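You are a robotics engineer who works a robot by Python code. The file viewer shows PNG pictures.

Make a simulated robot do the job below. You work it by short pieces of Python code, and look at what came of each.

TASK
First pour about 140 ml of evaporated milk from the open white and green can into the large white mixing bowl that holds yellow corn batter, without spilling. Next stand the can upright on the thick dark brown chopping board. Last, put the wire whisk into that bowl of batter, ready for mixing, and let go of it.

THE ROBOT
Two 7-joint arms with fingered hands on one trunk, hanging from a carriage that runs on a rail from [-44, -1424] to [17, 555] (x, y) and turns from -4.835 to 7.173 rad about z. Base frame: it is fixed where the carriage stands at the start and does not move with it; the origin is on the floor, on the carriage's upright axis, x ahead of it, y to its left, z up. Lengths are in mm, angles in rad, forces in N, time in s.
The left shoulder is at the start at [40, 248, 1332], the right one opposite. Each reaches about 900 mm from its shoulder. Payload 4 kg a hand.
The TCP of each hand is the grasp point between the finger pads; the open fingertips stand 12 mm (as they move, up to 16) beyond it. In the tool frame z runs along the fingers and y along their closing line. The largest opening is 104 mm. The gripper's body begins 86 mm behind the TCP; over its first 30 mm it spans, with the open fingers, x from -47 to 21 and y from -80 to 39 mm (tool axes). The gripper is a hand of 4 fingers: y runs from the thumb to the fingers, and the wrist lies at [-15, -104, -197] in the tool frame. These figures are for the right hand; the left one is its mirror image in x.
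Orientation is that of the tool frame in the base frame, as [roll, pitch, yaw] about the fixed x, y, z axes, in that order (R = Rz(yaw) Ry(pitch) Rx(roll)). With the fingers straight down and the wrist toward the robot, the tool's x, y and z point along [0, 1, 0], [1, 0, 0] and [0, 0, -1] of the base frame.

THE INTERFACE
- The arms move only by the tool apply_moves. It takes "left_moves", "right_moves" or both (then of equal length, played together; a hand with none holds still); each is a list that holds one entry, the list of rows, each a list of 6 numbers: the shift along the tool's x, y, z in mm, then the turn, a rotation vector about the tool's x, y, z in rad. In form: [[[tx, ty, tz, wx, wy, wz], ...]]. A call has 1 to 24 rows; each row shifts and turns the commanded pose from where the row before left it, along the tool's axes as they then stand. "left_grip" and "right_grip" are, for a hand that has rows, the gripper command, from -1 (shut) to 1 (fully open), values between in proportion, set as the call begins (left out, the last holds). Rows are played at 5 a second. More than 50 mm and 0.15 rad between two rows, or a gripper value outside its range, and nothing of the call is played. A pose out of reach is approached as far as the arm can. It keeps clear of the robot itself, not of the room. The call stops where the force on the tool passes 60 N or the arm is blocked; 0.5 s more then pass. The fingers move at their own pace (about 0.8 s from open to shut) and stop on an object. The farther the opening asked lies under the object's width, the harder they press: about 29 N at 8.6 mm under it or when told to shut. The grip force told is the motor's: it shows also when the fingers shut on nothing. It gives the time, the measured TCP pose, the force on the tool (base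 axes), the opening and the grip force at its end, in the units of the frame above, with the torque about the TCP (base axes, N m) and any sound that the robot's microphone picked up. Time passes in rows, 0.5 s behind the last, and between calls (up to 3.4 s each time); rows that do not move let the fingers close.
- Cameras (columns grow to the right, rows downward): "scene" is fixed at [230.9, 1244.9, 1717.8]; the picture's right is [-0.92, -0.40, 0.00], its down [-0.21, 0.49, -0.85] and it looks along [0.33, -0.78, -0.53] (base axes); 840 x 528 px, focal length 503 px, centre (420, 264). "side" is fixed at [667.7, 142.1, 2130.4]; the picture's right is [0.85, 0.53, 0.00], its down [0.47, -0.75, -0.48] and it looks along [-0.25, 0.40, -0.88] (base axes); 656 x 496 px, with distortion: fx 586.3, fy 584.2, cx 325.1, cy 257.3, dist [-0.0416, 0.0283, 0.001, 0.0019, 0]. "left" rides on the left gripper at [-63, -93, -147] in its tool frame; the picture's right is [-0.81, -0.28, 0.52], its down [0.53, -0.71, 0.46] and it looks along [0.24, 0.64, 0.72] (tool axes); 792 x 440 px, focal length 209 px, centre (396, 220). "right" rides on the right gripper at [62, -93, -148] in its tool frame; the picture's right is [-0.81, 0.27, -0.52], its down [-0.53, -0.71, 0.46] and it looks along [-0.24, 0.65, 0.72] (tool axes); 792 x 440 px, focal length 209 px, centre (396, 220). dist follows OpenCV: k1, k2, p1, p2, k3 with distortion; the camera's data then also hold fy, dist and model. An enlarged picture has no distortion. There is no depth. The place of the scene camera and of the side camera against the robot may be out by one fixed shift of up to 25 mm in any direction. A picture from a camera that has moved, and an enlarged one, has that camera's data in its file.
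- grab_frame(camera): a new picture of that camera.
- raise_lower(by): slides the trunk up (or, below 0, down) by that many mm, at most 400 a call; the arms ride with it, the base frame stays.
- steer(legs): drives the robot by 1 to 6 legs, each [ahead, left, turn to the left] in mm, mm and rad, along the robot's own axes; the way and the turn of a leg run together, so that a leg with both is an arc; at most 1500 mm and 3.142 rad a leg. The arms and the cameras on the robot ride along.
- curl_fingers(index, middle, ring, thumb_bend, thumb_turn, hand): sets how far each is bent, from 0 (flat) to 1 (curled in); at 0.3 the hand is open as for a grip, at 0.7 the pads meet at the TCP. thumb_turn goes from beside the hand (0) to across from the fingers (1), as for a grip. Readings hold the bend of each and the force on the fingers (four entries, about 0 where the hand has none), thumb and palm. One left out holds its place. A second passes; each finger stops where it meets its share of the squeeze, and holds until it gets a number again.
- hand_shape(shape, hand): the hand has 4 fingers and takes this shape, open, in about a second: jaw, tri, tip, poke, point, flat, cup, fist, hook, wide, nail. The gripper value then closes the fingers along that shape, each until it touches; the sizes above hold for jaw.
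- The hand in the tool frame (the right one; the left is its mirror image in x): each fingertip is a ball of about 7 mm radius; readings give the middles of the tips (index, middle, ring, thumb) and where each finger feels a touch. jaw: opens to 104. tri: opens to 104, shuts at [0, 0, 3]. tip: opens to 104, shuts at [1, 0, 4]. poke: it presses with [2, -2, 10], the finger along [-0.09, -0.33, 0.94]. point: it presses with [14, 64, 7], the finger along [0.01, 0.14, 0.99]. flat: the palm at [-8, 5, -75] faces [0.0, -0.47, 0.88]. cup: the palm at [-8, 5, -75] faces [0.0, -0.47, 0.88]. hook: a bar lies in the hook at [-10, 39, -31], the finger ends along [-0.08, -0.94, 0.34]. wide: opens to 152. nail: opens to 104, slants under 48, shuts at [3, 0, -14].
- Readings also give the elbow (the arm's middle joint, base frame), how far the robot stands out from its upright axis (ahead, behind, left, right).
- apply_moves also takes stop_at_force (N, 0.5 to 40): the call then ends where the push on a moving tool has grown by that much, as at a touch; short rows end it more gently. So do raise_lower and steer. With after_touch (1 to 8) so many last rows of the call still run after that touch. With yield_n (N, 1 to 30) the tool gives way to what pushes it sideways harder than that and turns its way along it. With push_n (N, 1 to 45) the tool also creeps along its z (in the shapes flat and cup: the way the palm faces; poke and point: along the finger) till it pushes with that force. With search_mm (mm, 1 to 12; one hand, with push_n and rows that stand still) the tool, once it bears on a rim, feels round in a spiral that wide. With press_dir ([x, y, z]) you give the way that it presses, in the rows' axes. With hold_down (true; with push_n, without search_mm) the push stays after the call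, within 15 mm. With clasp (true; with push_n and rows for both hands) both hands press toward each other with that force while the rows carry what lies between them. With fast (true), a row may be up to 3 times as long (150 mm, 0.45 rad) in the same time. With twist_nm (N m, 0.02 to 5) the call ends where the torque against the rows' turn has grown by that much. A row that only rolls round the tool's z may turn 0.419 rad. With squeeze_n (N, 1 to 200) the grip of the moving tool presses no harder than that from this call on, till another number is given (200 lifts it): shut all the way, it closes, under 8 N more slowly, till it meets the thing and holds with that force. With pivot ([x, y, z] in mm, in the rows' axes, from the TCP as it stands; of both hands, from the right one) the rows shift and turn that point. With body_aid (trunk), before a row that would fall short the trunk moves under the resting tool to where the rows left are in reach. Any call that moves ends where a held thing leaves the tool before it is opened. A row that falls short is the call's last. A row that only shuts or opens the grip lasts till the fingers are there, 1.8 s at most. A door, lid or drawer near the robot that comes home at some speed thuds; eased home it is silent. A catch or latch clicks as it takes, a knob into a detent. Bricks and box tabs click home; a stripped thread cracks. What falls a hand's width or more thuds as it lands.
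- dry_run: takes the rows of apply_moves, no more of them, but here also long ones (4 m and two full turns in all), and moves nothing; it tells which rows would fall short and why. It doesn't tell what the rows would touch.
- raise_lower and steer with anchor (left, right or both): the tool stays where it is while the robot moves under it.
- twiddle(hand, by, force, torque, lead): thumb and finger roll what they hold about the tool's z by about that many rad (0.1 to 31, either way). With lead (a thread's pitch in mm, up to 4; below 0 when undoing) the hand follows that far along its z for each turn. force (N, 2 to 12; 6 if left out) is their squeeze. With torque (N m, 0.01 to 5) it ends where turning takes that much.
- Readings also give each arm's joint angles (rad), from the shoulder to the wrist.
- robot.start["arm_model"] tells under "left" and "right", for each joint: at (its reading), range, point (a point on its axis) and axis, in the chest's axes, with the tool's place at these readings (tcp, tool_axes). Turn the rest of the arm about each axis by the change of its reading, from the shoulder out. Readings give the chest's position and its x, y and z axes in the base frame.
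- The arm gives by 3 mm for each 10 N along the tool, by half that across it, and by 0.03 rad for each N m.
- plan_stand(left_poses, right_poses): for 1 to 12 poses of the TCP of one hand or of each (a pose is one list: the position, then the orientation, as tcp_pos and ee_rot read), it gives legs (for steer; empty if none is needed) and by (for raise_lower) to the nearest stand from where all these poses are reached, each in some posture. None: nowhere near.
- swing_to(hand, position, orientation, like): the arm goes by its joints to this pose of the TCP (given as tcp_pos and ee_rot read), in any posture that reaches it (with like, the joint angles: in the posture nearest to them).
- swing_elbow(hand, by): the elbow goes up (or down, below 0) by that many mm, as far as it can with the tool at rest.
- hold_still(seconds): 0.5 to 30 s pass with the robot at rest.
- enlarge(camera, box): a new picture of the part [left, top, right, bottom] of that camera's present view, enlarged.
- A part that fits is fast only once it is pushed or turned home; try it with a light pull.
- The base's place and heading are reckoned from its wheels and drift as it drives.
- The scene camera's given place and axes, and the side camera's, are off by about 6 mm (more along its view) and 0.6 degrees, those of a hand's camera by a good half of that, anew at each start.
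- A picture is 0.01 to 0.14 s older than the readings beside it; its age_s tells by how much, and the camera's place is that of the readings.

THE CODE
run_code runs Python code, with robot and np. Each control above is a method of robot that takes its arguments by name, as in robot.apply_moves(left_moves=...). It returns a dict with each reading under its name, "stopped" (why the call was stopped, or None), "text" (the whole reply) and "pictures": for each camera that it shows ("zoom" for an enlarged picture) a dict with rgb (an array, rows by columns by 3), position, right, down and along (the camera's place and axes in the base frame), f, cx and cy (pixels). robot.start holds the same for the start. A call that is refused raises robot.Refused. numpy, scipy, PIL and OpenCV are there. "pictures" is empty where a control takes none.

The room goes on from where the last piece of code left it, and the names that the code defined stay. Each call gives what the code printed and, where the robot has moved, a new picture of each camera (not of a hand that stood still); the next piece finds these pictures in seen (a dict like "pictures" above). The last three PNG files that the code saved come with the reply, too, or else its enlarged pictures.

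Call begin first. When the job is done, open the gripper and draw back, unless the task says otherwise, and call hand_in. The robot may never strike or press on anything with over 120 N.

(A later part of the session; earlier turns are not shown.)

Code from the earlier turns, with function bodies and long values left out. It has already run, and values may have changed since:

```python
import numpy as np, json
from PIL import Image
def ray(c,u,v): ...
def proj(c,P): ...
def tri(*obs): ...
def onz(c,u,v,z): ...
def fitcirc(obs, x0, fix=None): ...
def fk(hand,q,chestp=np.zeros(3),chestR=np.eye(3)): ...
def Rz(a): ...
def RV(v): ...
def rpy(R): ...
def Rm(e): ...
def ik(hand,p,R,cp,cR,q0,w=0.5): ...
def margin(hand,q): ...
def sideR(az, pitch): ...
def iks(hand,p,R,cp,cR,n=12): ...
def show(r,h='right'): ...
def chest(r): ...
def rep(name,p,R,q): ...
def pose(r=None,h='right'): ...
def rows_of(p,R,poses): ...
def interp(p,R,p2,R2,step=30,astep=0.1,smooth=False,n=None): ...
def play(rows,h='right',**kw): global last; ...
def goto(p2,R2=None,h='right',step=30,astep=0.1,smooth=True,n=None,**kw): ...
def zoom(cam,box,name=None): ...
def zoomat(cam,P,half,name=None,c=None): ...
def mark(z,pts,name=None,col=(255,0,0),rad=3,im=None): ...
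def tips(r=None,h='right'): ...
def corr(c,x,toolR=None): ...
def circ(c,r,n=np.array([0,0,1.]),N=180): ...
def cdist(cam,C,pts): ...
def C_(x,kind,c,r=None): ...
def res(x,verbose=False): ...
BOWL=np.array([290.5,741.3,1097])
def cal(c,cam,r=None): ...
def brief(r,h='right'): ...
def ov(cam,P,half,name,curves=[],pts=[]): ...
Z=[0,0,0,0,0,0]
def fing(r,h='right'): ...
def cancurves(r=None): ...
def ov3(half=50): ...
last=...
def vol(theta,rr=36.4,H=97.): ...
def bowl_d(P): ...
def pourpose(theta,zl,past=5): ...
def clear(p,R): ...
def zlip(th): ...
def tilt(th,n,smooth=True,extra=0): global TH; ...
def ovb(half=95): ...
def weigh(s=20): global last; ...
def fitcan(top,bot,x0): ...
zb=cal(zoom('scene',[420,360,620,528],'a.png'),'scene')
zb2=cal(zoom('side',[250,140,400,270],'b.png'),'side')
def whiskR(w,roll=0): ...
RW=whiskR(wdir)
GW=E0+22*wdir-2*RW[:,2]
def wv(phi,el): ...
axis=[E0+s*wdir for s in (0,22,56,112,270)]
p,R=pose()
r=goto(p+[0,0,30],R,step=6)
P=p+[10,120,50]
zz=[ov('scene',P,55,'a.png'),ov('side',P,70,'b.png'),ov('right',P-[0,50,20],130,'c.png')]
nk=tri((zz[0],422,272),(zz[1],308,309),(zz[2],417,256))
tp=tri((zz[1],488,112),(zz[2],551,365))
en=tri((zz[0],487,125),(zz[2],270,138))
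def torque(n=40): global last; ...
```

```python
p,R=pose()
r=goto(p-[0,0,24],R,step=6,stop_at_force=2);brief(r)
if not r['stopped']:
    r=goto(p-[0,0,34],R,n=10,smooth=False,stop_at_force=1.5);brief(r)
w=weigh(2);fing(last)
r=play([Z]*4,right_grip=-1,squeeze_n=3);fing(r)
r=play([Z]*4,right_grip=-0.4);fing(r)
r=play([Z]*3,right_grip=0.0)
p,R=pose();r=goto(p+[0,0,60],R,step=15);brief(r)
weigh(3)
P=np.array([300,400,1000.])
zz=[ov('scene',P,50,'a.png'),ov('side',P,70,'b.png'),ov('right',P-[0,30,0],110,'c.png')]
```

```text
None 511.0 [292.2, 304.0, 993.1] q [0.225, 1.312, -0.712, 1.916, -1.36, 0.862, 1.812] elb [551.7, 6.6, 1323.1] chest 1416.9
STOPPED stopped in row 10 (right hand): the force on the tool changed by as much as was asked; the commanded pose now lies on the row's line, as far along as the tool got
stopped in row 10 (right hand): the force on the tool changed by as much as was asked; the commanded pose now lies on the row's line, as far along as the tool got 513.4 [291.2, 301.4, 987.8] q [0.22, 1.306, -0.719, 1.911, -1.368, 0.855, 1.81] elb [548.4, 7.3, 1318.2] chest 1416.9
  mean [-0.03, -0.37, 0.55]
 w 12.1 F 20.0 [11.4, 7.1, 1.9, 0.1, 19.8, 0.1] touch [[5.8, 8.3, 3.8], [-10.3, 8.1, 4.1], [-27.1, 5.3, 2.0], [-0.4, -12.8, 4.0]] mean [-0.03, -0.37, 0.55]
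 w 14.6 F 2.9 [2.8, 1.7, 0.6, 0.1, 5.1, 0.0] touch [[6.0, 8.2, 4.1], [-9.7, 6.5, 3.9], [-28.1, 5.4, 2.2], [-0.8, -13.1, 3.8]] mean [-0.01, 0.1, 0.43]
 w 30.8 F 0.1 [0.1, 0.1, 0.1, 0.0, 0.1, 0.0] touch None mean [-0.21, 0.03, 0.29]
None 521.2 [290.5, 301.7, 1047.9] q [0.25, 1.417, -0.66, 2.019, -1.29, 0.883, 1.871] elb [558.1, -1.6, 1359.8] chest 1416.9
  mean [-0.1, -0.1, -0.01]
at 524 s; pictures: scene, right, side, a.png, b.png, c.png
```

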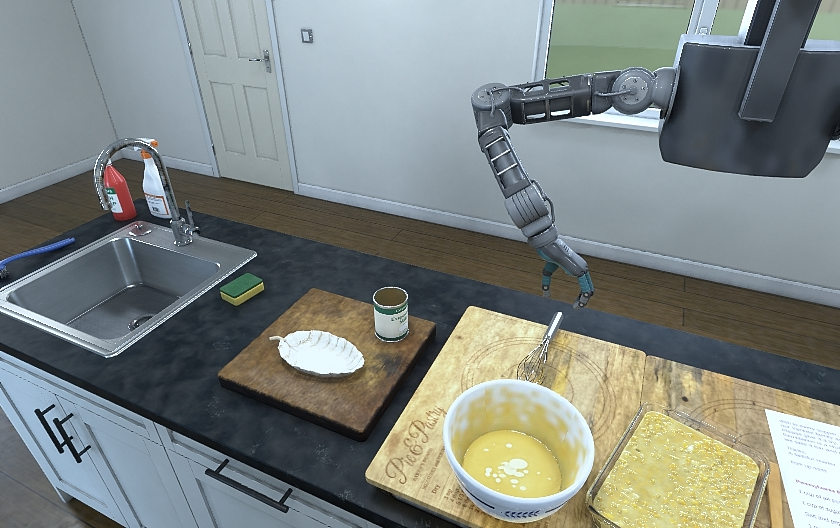

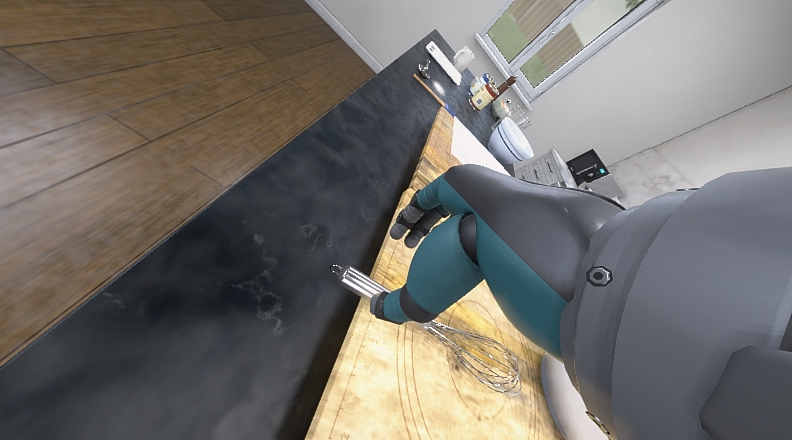

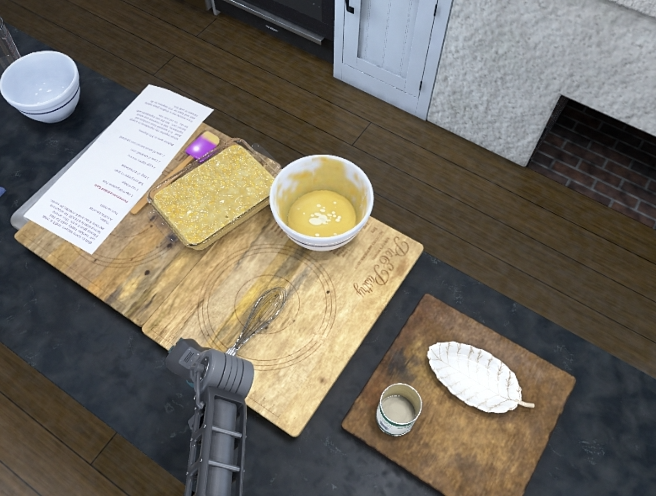

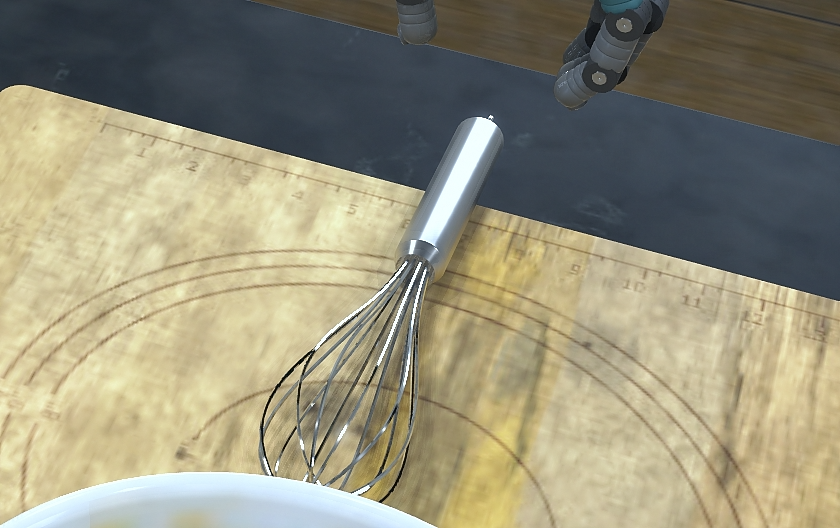

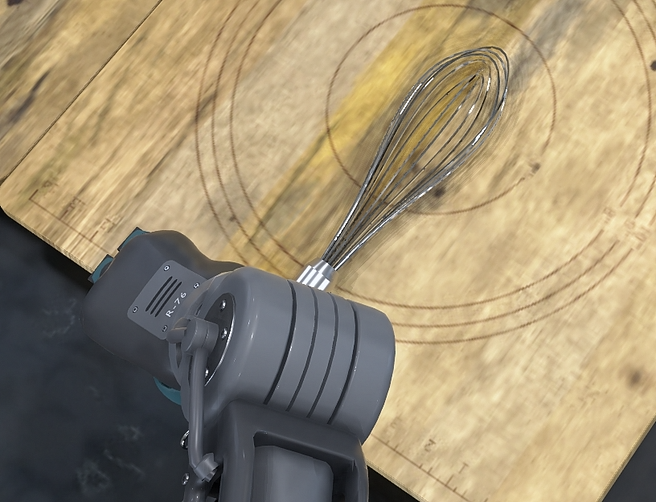

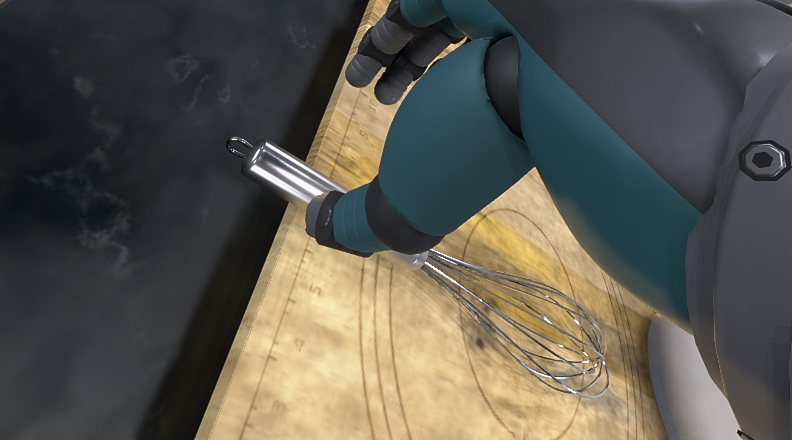

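```python
nk=tri((zz[0],415,261),(zz[1],327,266),(zz[2],423,258));print('neck',nk)
tp=tri((zz[1],503,52),(zz[2],607,378));print('tip',tp)
en=tri((zz[0],482,130),(zz[2],251,155));print('end',en)
# use the known resting heights
n2=0.5*(onz(zz[0],415,261,995)+onz(zz[1],327,266,995));e2=onz(zz[0],482,130,984.2);print(n2,e2)
E1=np.r_[en[0][:2],984.2];wd=np.r_[nk[0][:2],995.3]-E1;wd/=np.linalg.norm(wd);print(wd,np.degrees(np.arctan2(wd[1],wd[0])))
RW=whiskR(Rz(np.radians(2.5))@wd);GW=E1+76*wd-1.0*RW[:,2];print(GW)
r=goto(GW+[0,0,55],RW,step=15);brief(r)
r=goto(GW+[0,0,14],RW,step=10,stop_at_force=3);brief(r)
r=goto(GW,RW,n=6,stop_at_force=3);brief(r)
r=play([Z]*3,right_grip=-0.3);fing(r)
r=play([Z]*6,right_grip=-1,squeeze_n=5);fing(r);print(r['right_fingertips'])
r=play([Z]*6,right_grip=-1,squeeze_n=24);fing(r);print(r['right_fingertips'])
zz=[ov('scene',GW+[0,20,20],40,'a.png'),ov('right',GW+[0,20,0],130,'c.png')]
```

```text
neck (array([304.229, 393.779, 996.348]), [1.6, 2.2, 3.1])
tip (array([ 321.125,  551.24 , 1011.657]), [2.9, 2.9])
end (array([295.495, 283.428, 983.994]), [1.6, 1.6])
[302.818 392.539 995.   ] [294.056 282.638 984.2  ]
[0.079 0.992 0.1  ] 85.47442697094127
[301.458 358.714 992.778]
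None 525.7 [301.3, 359.8, 1048.8] q [0.387, 1.236, -0.656, 1.819, -1.347, 1.061, 1.857] elb [541.9, 29.0, 1309.9] chest 1416.9
None 528.0 [303.6, 358.4, 1006.6] q [0.365, 1.176, -0.693, 1.744, -1.381, 1.037, 1.794] elb [532.5, 32.3, 1291.6] chest 1416.9
None 529.6 [301.5, 358.6, 991.7] q [0.351, 1.157, -0.707, 1.73, -1.405, 1.004, 1.785] elb [532.3, 32.7, 1285.5] chest 1416.9
 w 37.6 F 0.0 [0.1, 0.1, 0.0, 0.0, 0.0, 0.0] touch None mean [0.05, -0.01, -0.02]
 w 16.1 F 4.8 [2.1, 2.0, 1.1, 0.0, 5.3, 0.1] touch [[6.0, 8.1, 3.9], [-9.3, 7.4, 4.5], [-26.9, 5.1, 0.5], [0.1, -13.4, 4.0]] mean [-0.03, 0.14, 0.37]
[[5.8, 13.0, 4.4], [-11.3, 11.9, 3.9], [-27.8, 11.4, 0.0], [-0.3, -17.5, 2.8]]
 w 12.5 F 24.1 [12.2, 7.6, 2.1, 0.0, 22.2, 0.0] touch [[5.9, 8.3, 4.2], [-9.9, 7.0, 3.9], [-27.1, 3.6, 0.1], [0.6, -12.1, 3.3]] mean [0.48, -0.15, 0.42]
[[4.2, 13.6, 4.0], [-10.7, 11.2, 4.0], [-27.0, 9.8, -0.3], [0.4, -16.2, 2.3]]
at 535 s; pictures: scene, right, side, a.png, c.png
```

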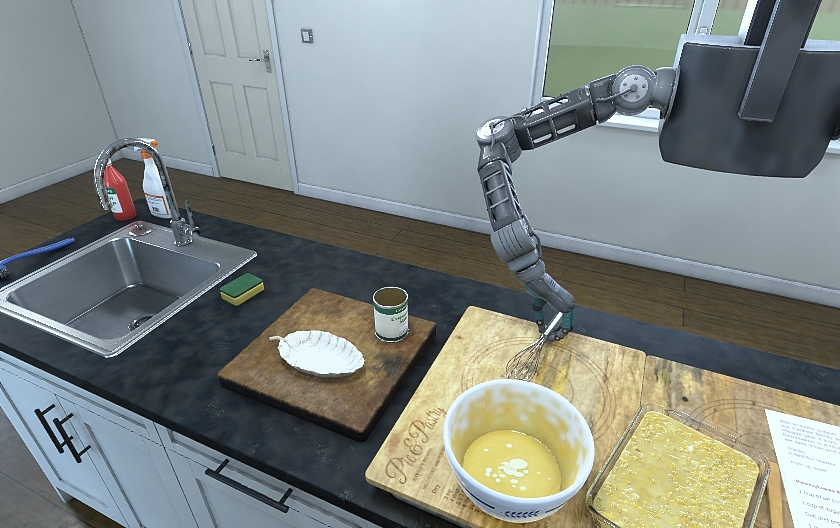

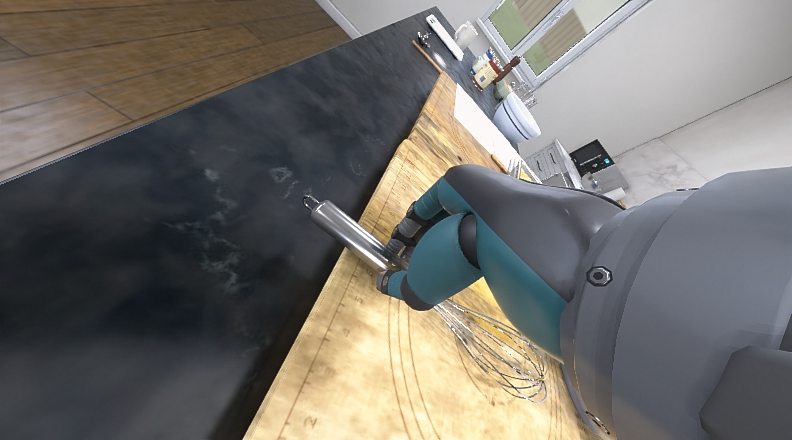

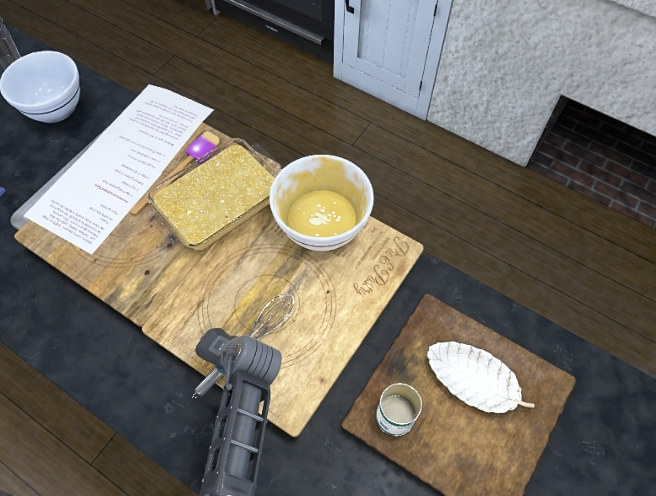

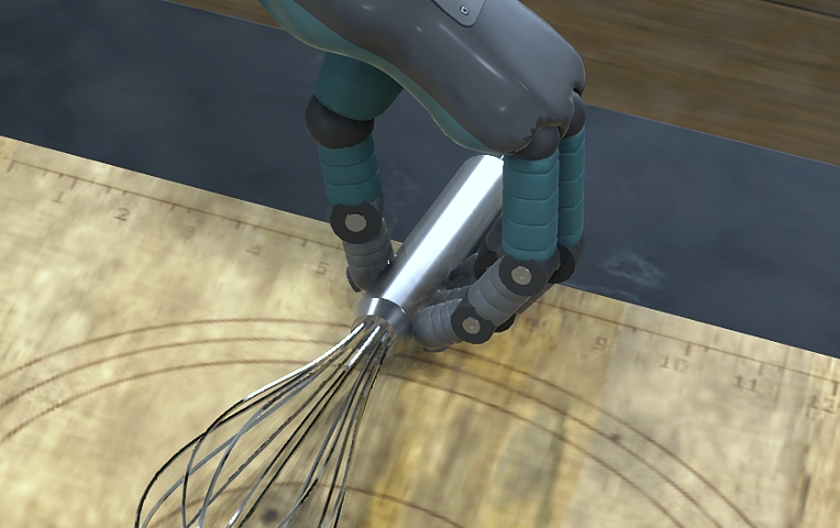

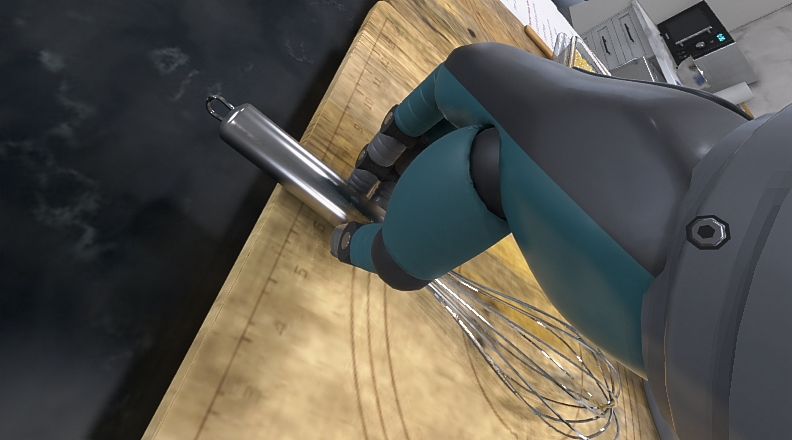

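```python
p,R=pose()
r=goto(p+[0,0,35],R,step=7);brief(r);fing(r)
za=ov('right',p+[0,20,35],130,'b.png')
w=weigh(10);T=torque(30);fing(last)
P=p+[15,60,40]
zz=[ov('scene',P,55,'a.png'),ov('side',P,70,'b.png'),ov('right',p+[0,20,35],130,'c.png')]
print(np.abs(za['rgb'].astype(int)-zz[2]['rgb']).mean())
Image.fromarray(np.vstack([za['rgb'],zz[2]['rgb']])).save('c.png')
```

```text
None 536.4 [301.5, 357.1, 1026.7] q [0.372, 1.213, -0.679, 1.798, -1.375, 1.033, 1.84] elb [539.9, 27.6, 1301.4] chest 1416.9
 w 11.7 F 23.9 [12.8, 7.0, 2.3, 0.1, 22.1, 0.0] touch [[6.4, 8.4, 3.9], [-10.3, 7.2, 3.9], [-27.2, 3.9, -0.1], [0.3, -12.6, 3.0]] mean None
  mean [-0.03, -0.04, -0.73]
torque [-0.015  0.005 -0.   ] +- [0.003 0.004 0.004]
 w 11.6 F 24.3 [10.3, 8.7, 3.3, 0.0, 22.3, 0.1] touch [[5.7, 7.8, 4.4], [-10.4, 5.9, 4.2], [-27.8, 3.4, -0.1], [-1.1, -12.2, 2.7]] mean [0.01, -0.43, -0.81]
6.819661577900214
at 562 s; pictures: scene, right, side, a.png, b.png, c.png
```

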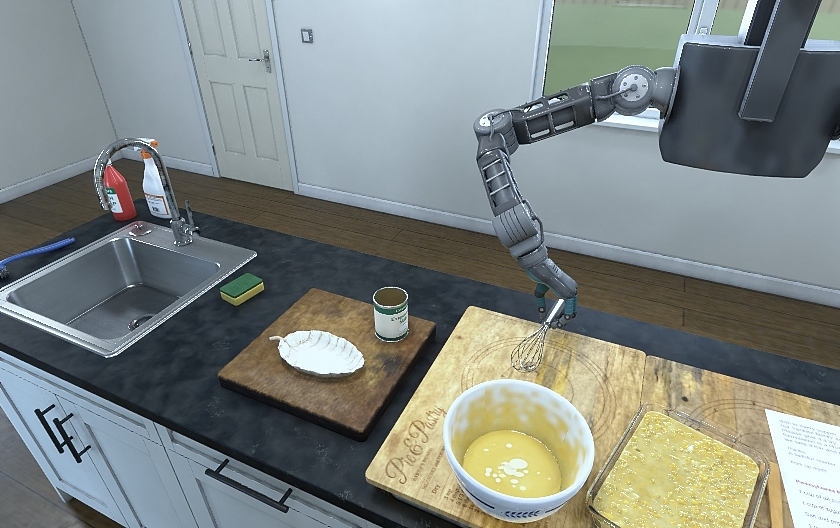

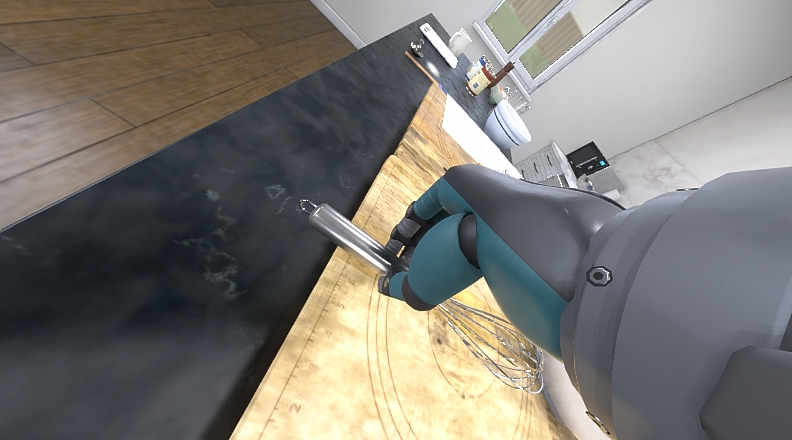

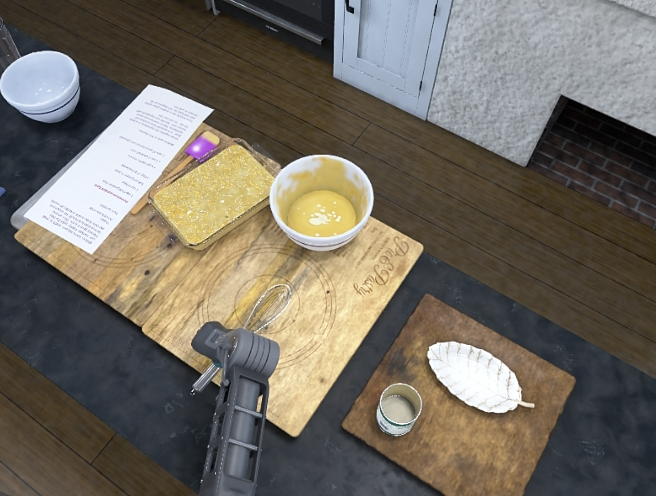

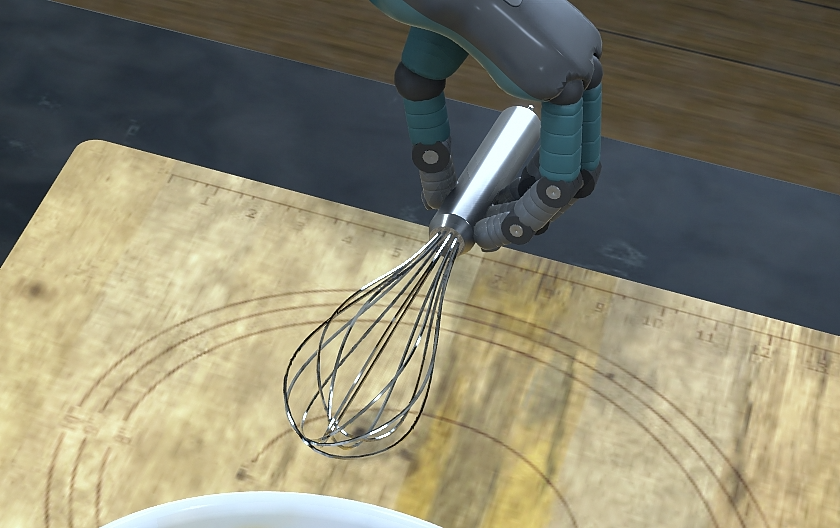

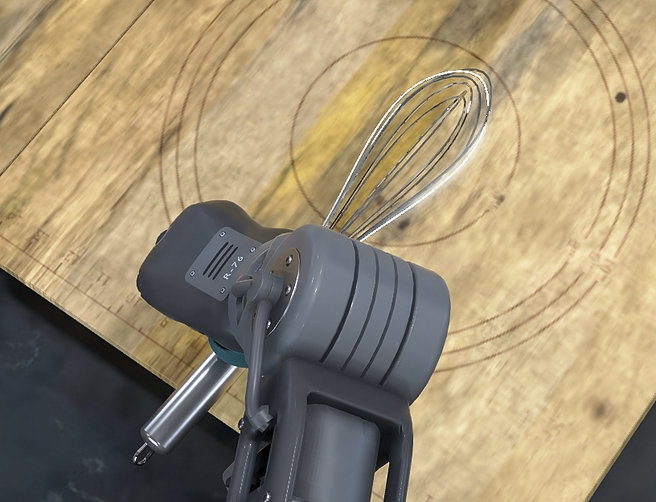

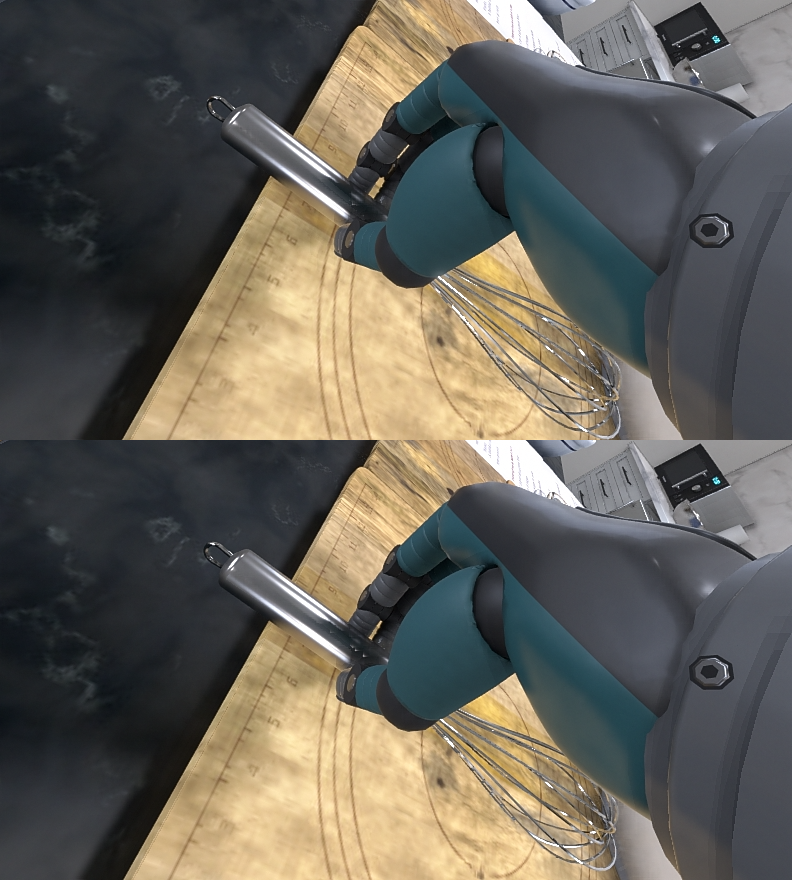

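```python
w=weigh(30);T=torque(80);fing(last)
p,R=pose();P=p+[15,60,5]
zz=[ov('scene',P,55,'a.png'),ov('side',P,70,'b.png'),ov('right',p+[0,20,0],130,'c.png')]
print(p)
```

```text
mean [0.03, 0.01, -0.78]
torque [-0.02  -0.     0.001] +- [0.002 0.002 0.003]
 w 11.8 F 24.2 [10.9, 8.5, 2.7, 0.1, 22.0, 0.1] touch [[5.6, 8.0, 3.9], [-9.3, 6.1, 3.6], [-28.5, 4.1, 1.5], [-0.5, -13.5, 3.6]] mean [0.28, 0.25, -0.57]
[ 301.6  357.1 1026.4]
at 633 s; pictures: scene, side, a.png, b.png, c.png
```

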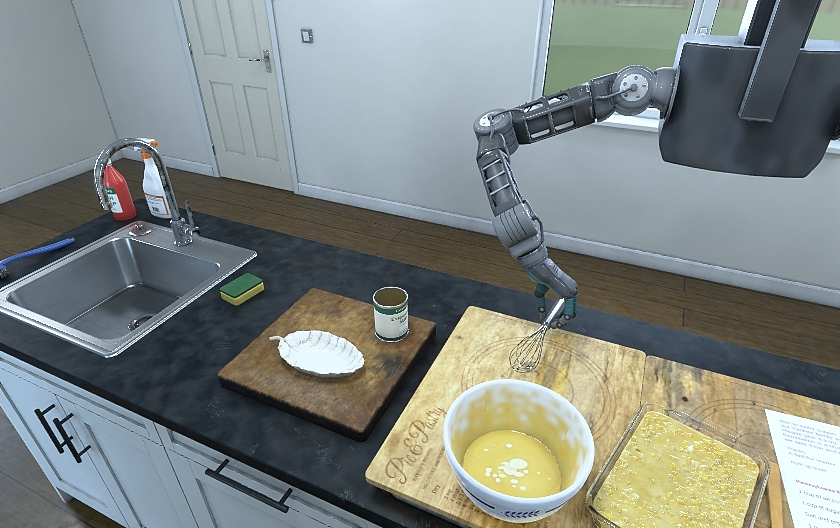

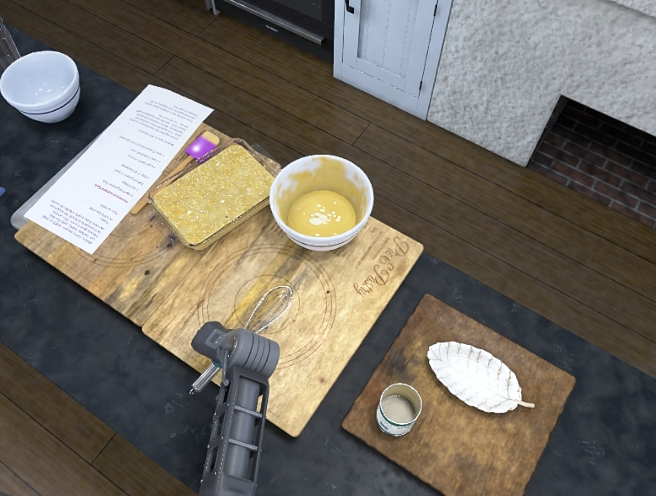

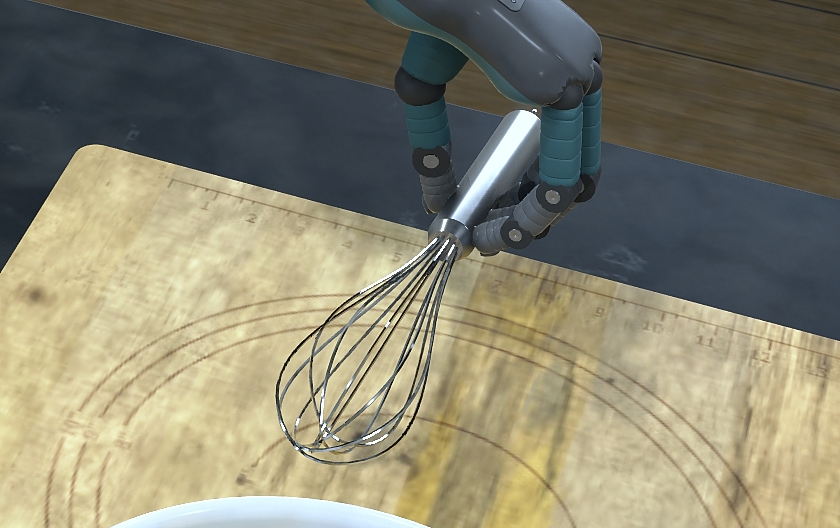

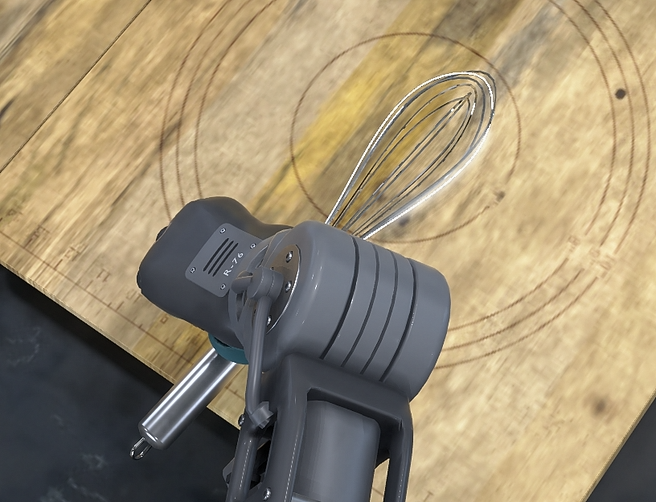

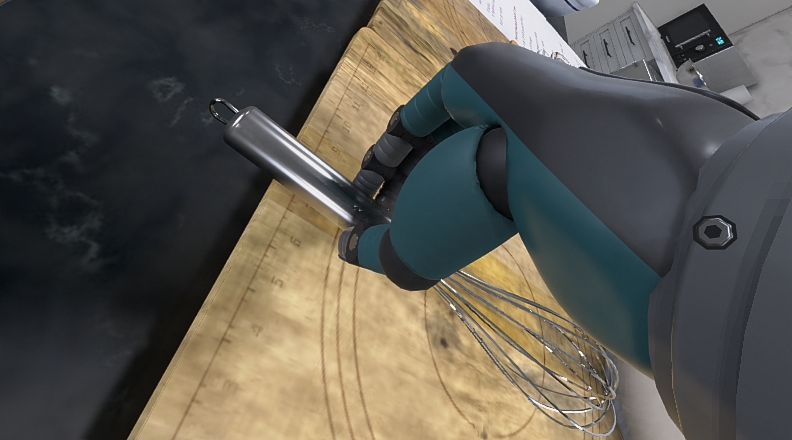

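```python
en=tri((zz[0],526,124),(zz[1],149,437),(zz[2],234,121));print('end',en)
tp=tri((zz[0],303,448),(zz[1],488,77),(zz[2],616,400));print('tip',tp)
L=np.linalg.norm(tp[0]-en[0]);wd=(tp[0]-en[0])/L;print(L,wd)
WT=dict(e=R.T@(en[0]-p),d=R.T@wd);print(WT)
# whisk outline (s, radius) from the side picture
def wprof(s):return np.interp(s,[0,104,112,140,170,200,225,245,258,266,270],[11,11,7,11,19,28,32,29,21,11,0])
def wpts(e,d,ss=np.r_[0:271:6,270],N=16):
    return np.vstack([circ(e+s*d,wprof(s),d,N) for s in ss])
for z,n in zip(zz,'abc'):
    mark(z,wpts(en[0],wd,[0,104,140,170,200,225,245,258,266,270],24),n+'.png',(255,0,255),0.7)
bat2S=[(240,325),(262,272),(310,232),(370,220),(440,236),(500,272),(538,325),(553,375)]
bat2D=[(185,310),(197,262),(235,221),(280,198),(320,194),(380,207),(425,243),(449,290),(447,325)]
print('level now',fitcirc([(zb,bat2S),(zb2,bat2D)],[290,741,1010,76]))
```

```text
end (array([ 294.405,  281.476, 1019.361]), [0.7, 1.4, 2.0])
tip (array([ 334.991,  551.262, 1040.578]), [1.7, 2.3, 2.5])
273.6459916358121 [0.148 0.986 0.078]
{'e': array([76.163,  4.297, -1.044]), 'd': array([-0.993, -0.11 ,  0.028])}
level now (array([ 291.557,  741.231, 1008.71 ,   76.922]), array([-1.1, -1.4,  0.4,  0.8, -0.6,  0.6,  0.3,  1.8, -0.3, -1.1, -1.8,  0.3,  0.1,  0.6, -0.2,  1.2,  0.4]))
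at 633 s; pictures: a.png, b.png, c.png
```

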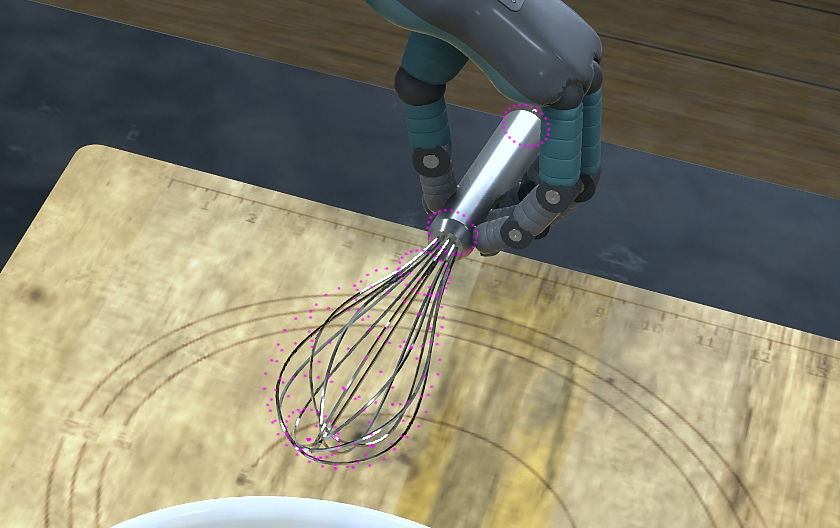

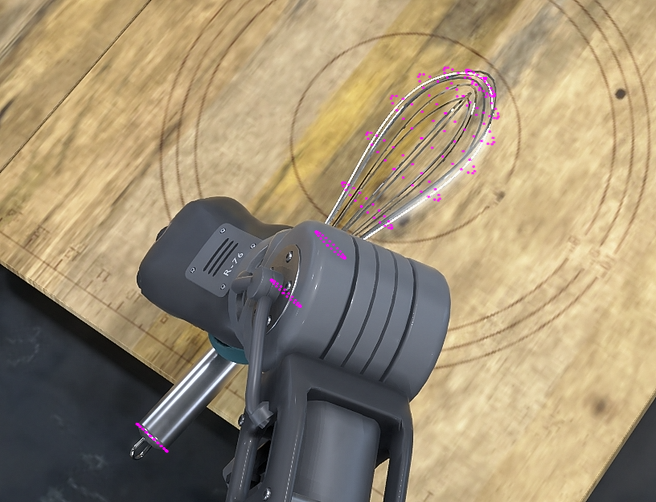

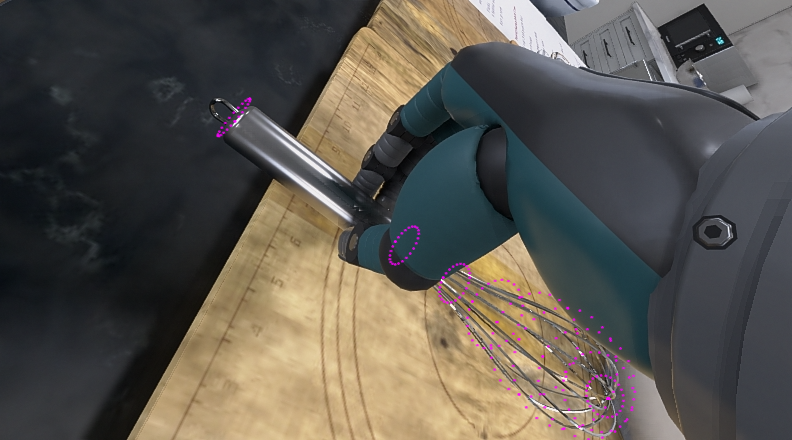

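```python
def wprof(s):return np.interp(s,[0,104,112,140,170,200,228,248,261,269,273],[11,11,7,10,18,26,30,27,19,10,0])
INN=np.array([[0,982],[45,982],[60,990],[71.5,1003],[77,1011],[92,1050],[99,1085],[100.5,1092]])
def inner_d(P):
    Q=np.stack([np.hypot(P[:,0]-BOWL[0],P[:,1]-BOWL[1]),P[:,2]],1);best=np.full(len(P),1e9)
    for a,b in zip(INN[:-1],INN[1:]):
        t=np.clip((Q-a)@(b-a)/((b-a)@(b-a)),0,1);E=Q-(a+t[:,None]*(b-a));d=np.linalg.norm(E,axis=1)*np.sign((b-a)[0]*E[:,1]-(b-a)[1]*E[:,0])
        best=np.where(abs(d)<abs(best),d,best)
    return best
def rim_d(P):return np.hypot(np.hypot(P[:,0]-BOWL[0],P[:,1]-BOWL[1])-105.5,P[:,2]-1092.5)-5
def wpose(phi,el,srim,gap=0):
    w=wv(phi,el);n=np.array([0,0,1.])-w*w[2];n/=np.linalg.norm(n)
    e=np.r_[BOWL[:2],1092.5]-105.5*wv(phi,0)+(16+gap)*n-srim*w
    A=whiskR(w);d=WT['d'];x=-d;z=np.array([0,0,1.])-x*x[2];z/=np.linalg.norm(z);B=np.stack([x,np.cross(z,x),z],1)
    R=A@B.T;return e-R@WT['e'],R
def wnow(p=None,R=None):
    if p is None:p,R=pose()
    return p+R@WT['e'],R@WT['d']
def wclear(p,R):
    e,d=wnow(p,R);return round(inner_d(wpts(e,d,np.arange(150,274,3))).min(),1),round(rim_d(wpts(e,d,np.arange(0,274,2))).min(),1)
for el in (30,33,36,39,42):
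    print(el,[(s,wclear(*wpose(50,el,s))[0]) for s in (55,62,69,76,83,90)])
q0=np.array(last['right_joint angles'])
for dy in (140,180,220):
  cp=np.array(last['chest position'])+[4,dy,0]
  for phi in (60,45,30): rep('dy%d phi%d'%(dy,phi),*wpose(phi,36,72),q0)
```

```text
30 [(55, np.float64(-19.5)), (62, np.float64(-12.5)), (69, np.float64(-5.6)), (76, np.float64(1.4)), (83, np.float64(8.4)), (90, np.float64(15.4))]
33 [(55, np.float64(-21.4)), (62, np.float64(-14.4)), (69, np.float64(-7.5)), (76, np.float64(-0.6)), (83, np.float64(6.3)), (90, np.float64(13.2))]
36 [(55, np.float64(-23.6)), (62, np.float64(-16.6)), (69, np.float64(-9.7)), (76, np.float64(-2.7)), (83, np.float64(3.6)), (90, np.float64(7.8))]
39 [(55, np.float64(-26.3)), (62, np.float64(-19.9)), (69, np.float64(-13.4)), (76, np.float64(-8.0)), (83, np.float64(-3.6)), (90, np.float64(0.8))]
42 [(55, np.float64(-31.2)), (62, np.float64(-24.7)), (69, np.float64(-20.0)), (76, np.float64(-15.3)), (83, np.float64(-10.6)), (90, np.float64(-5.9))]
dy140 phi60 [ 1.163  0.411 -0.803  0.408 -1.383  1.683  2.115] err 0.3 elb [ 348.  384. 1315.] wr [ 396.  727. 1252.] m 0.32
dy140 phi45 [ 1.009  0.56  -0.784  0.787 -1.32   1.417  2.446] err 0.1 elb [ 394.  350. 1283.] wr [ 389.  701. 1252.] m 0.56
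dy140 phi30 [ 0.918  0.638 -0.775  1.003 -1.365  1.162  2.724] err 0.0 elb [ 417.  327. 1268.] wr [ 375.  677. 1252.] m 0.28
dy180 phi60 [ 0.972  0.624 -0.801  0.887 -1.277  1.601  2.31 ] err 0.1 elb [ 412.  376. 1279.] wr [ 396.  728. 1252.] m 0.41
dy180 phi45 [ 0.878  0.707 -0.775  1.088 -1.276  1.348  2.555] err 0.0 elb [ 435.  352. 1267.] wr [ 389.  701. 1252.] m 0.45
dy180 phi30 [ 0.805  0.764 -0.761  1.247 -1.352  1.103  2.817] err 0.0 elb [ 451.  332. 1260.] wr [ 375.  677. 1252.] m 0.19
dy220 phi60 [ 0.85   0.762 -0.786  1.157 -1.219  1.531  2.399] err 0.0 elb [ 450.  380. 1268.] wr [ 396.  728. 1252.] m 0.48
dy220 phi45 [ 0.767  0.829 -0.758  1.313 -1.24   1.281  2.623] err 0.0 elb [ 467.  357. 1263.] wr [ 389.  701. 1252.] m 0.38
dy220 phi30 [ 0.701  0.877 -0.742  1.447 -1.337  1.04   2.883] err 0.0 elb [ 479.  340. 1261.] wr [ 375.  677. 1252.] m 0.12
at 633 s; pictures: none, as the robot has not moved
```

```python
p,R=pose()
r=goto(p+[0,0,190],R,step=20);brief(r);fing(r)
r=robot.steer(legs=[[180,-12,0]]);last=r;show(r)
p,R=pose();e,d=wnow();P=e+140*d
def ovw(half=70,P=None):
    e,d=wnow()
    if P is None:P=e+140*d
    W=wpts(e,d,[0,104,140,200,228,261,273],24);out=[]
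    for cam,h,n in [('scene',half,'a.png'),('side',half*0.95,'b.png'),('right',150,'c.png')]:
        z=cal(zoomat(cam,P if cam!='right' else pose()[0]+30*d,h),cam);im=mark(z,W,None,(255,0,255),0.7);mark(z,circ(BOWL,110,N=60),None,(0,200,0),0.8,im);mark(z,tips(),n,(255,0,0),2.5,im);out.append(z)
    return out
zz=ovw()
```

```text
None 635.9 [300.7, 357.5, 1217.0] q [0.614, 1.344, -0.517, 1.957, -1.21, 1.316, 2.084] elb [552.9, 34.0, 1360.3] chest 1416.9
 w 11.7 F 24.3 [10.0, 9.7, 3.1, 0.0, 22.6, 0.0] touch [[7.3, 8.4, 4.5], [-8.8, 5.8, 2.8], [-28.4, 4.2, 0.3], [0.0, -13.0, 2.9]] mean None
stopped: None clock 637.7
  tcp_pos [306.9, 536.9, 1217.5]
  ee_rot [-3.137, 0.105, -1.61]
  ft_force [-0.2, 0.3, -0.9]
  ft_torque [0.01, 0.0, 0.0]
  width 11.7
  finger_force 24.3
  finger forces [10.2, 9.8, 3.1, 0.0, 22.7, 0.1]
  bend [0.66, 0.68, 0.69, 0.62, 1.0]
  fingertips [[5.9, 12.5, 4.5], [-9.9, 10.6, 3.3], [-28.1, 8.1, 0.1], [-0.4, -17.0, 2.7]]
  joint angles [0.614, 1.344, -0.517, 1.957, -1.21, 1.316, 2.084]
  elbow [560.8, 213.6, 1361.2]
  robot x, y, heading [4.0, 80.8, 1.609]
  chest position [1.8, 81.5, 1418.1]
  chest axes [[-0.0335, 0.9994, 0.0], [-0.9994, -0.0335, 0.0002], [0.0002, 0.0001, 1.0]]
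at 638 s; pictures: scene, right, left, side, a.png, b.png, c.png
```

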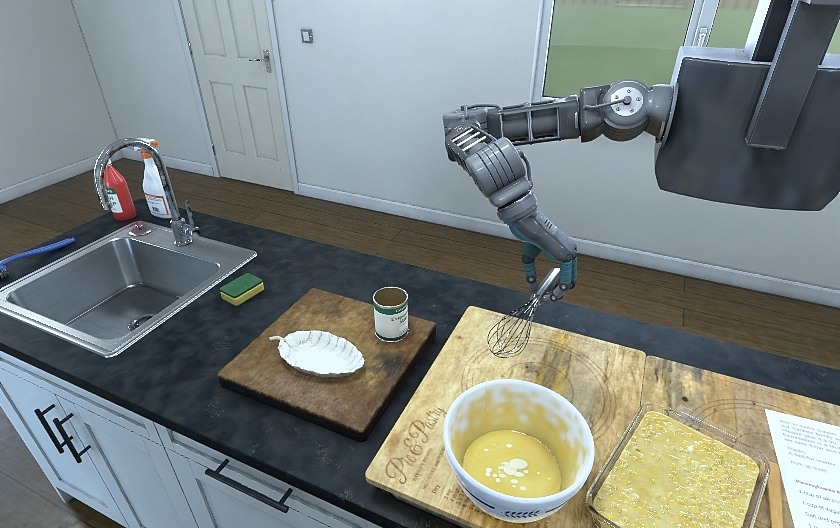

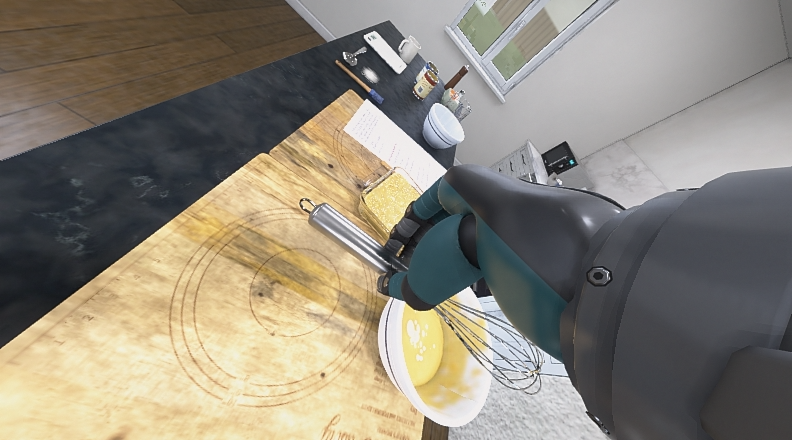

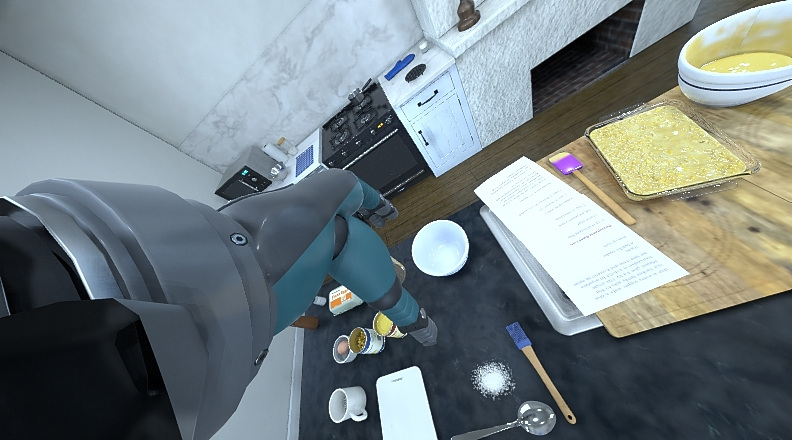

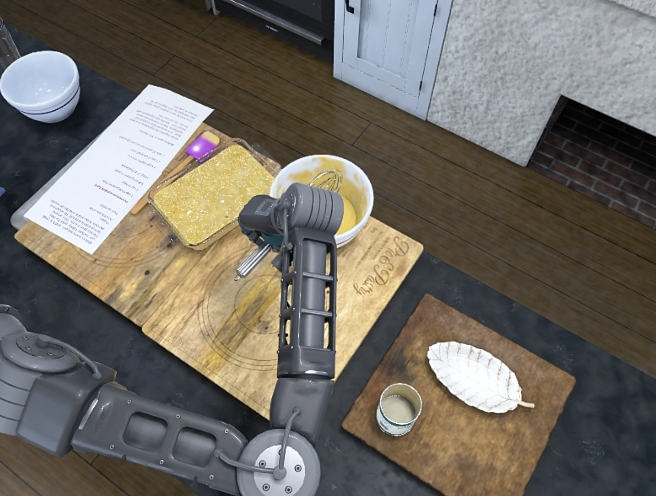

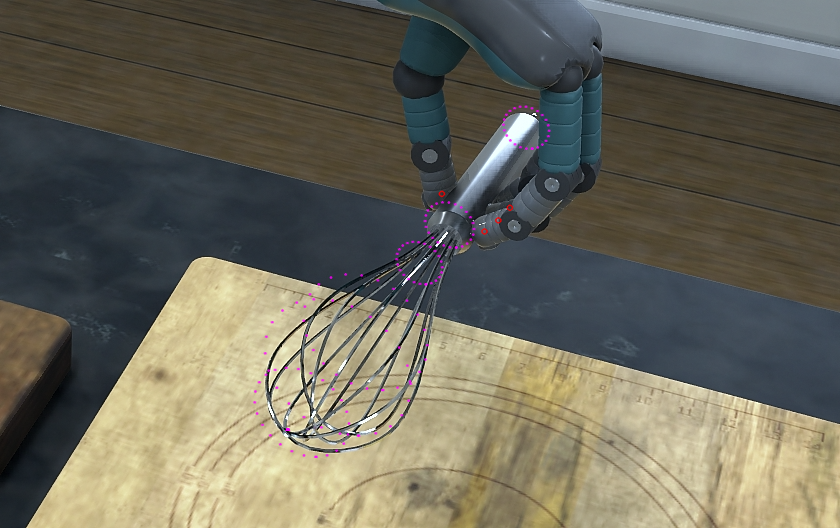

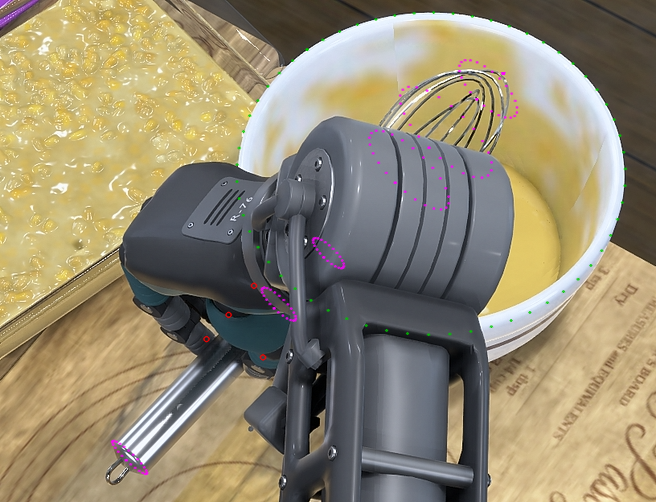

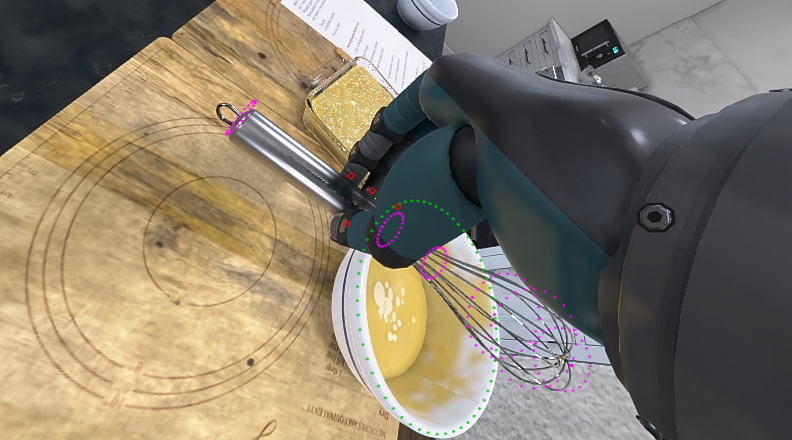

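```python
p,R=pose()
A=wpose(50,36,140,75);B=wpose(50,36,100,14)
for a,b in interp(p,R,*A,n=6)+interp(*A,*B,n=4):
    e,d=wnow(a,b);print(a.round(),(e+273*d).round(),wclear(a,b)[1],round(bowl_d(wpts(e,d,np.arange(150,274,3))).min()))
r=goto(*A,step=20,astep=0.07);brief(r);fing(r)
r=goto(*B,step=10,stop_at_force=2);brief(r);fing(r)
zz=ovw(85,np.r_[BOWL[:2],1080]+[-20,-20,0])
```

```text
[ 293.  558. 1215.] [ 343.  748. 1206.] 90.8 87
[ 278.  580. 1213.] [ 344.  762. 1181.] 78.4 75
[ 264.  601. 1211.] [ 343.  773. 1156.] 65.1 62
[ 250.  622. 1209.] [ 340.  780. 1132.] 52.1 49
[ 235.  644. 1207.] [ 334.  783. 1109.] 43.2 41
[ 221.  665. 1205.] [ 326.  784. 1088.] 43.0 40
[ 221.  664. 1186.] [ 326.  783. 1070.] 44.2 34
[ 220.  664. 1168.] [ 325.  783. 1052.] 47.1 28
[ 219.  663. 1150.] [ 325.  782. 1033.] 29.9 22
[ 219.  662. 1132.] [ 324.  781. 1015.] 14.1 16
None 642.1 [221.3, 666.0, 1204.5] q [0.983, 0.747, -0.723, 1.208, -1.26, 1.504, 2.686] elb [446.0, 358.6, 1295.5] chest 1416.2
 w 11.7 F 24.2 [10.5, 9.3, 2.8, 0.0, 22.5, 0.0] touch [[6.7, 8.4, 3.6], [-9.7, 5.8, 2.7], [-28.8, 3.6, -0.6], [-0.8, -13.7, 3.3]] mean None
None 645.6 [219.9, 662.1, 1131.4] q [0.892, 0.719, -0.752, 1.152, -1.274, 1.435, 2.571] elb [440.8, 351.6, 1274.0] chest 1416.2
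 w 11.6 F 24.1 [12.1, 7.8, 2.6, 0.0, 22.1, 0.1] touch [[6.6, 8.4, 3.2], [-11.2, 5.8, 3.1], [-26.6, 3.9, -0.7], [-0.7, -12.0, 2.8]] mean None
at 646 s; pictures: scene, right, side, a.png, b.png, c.png
```

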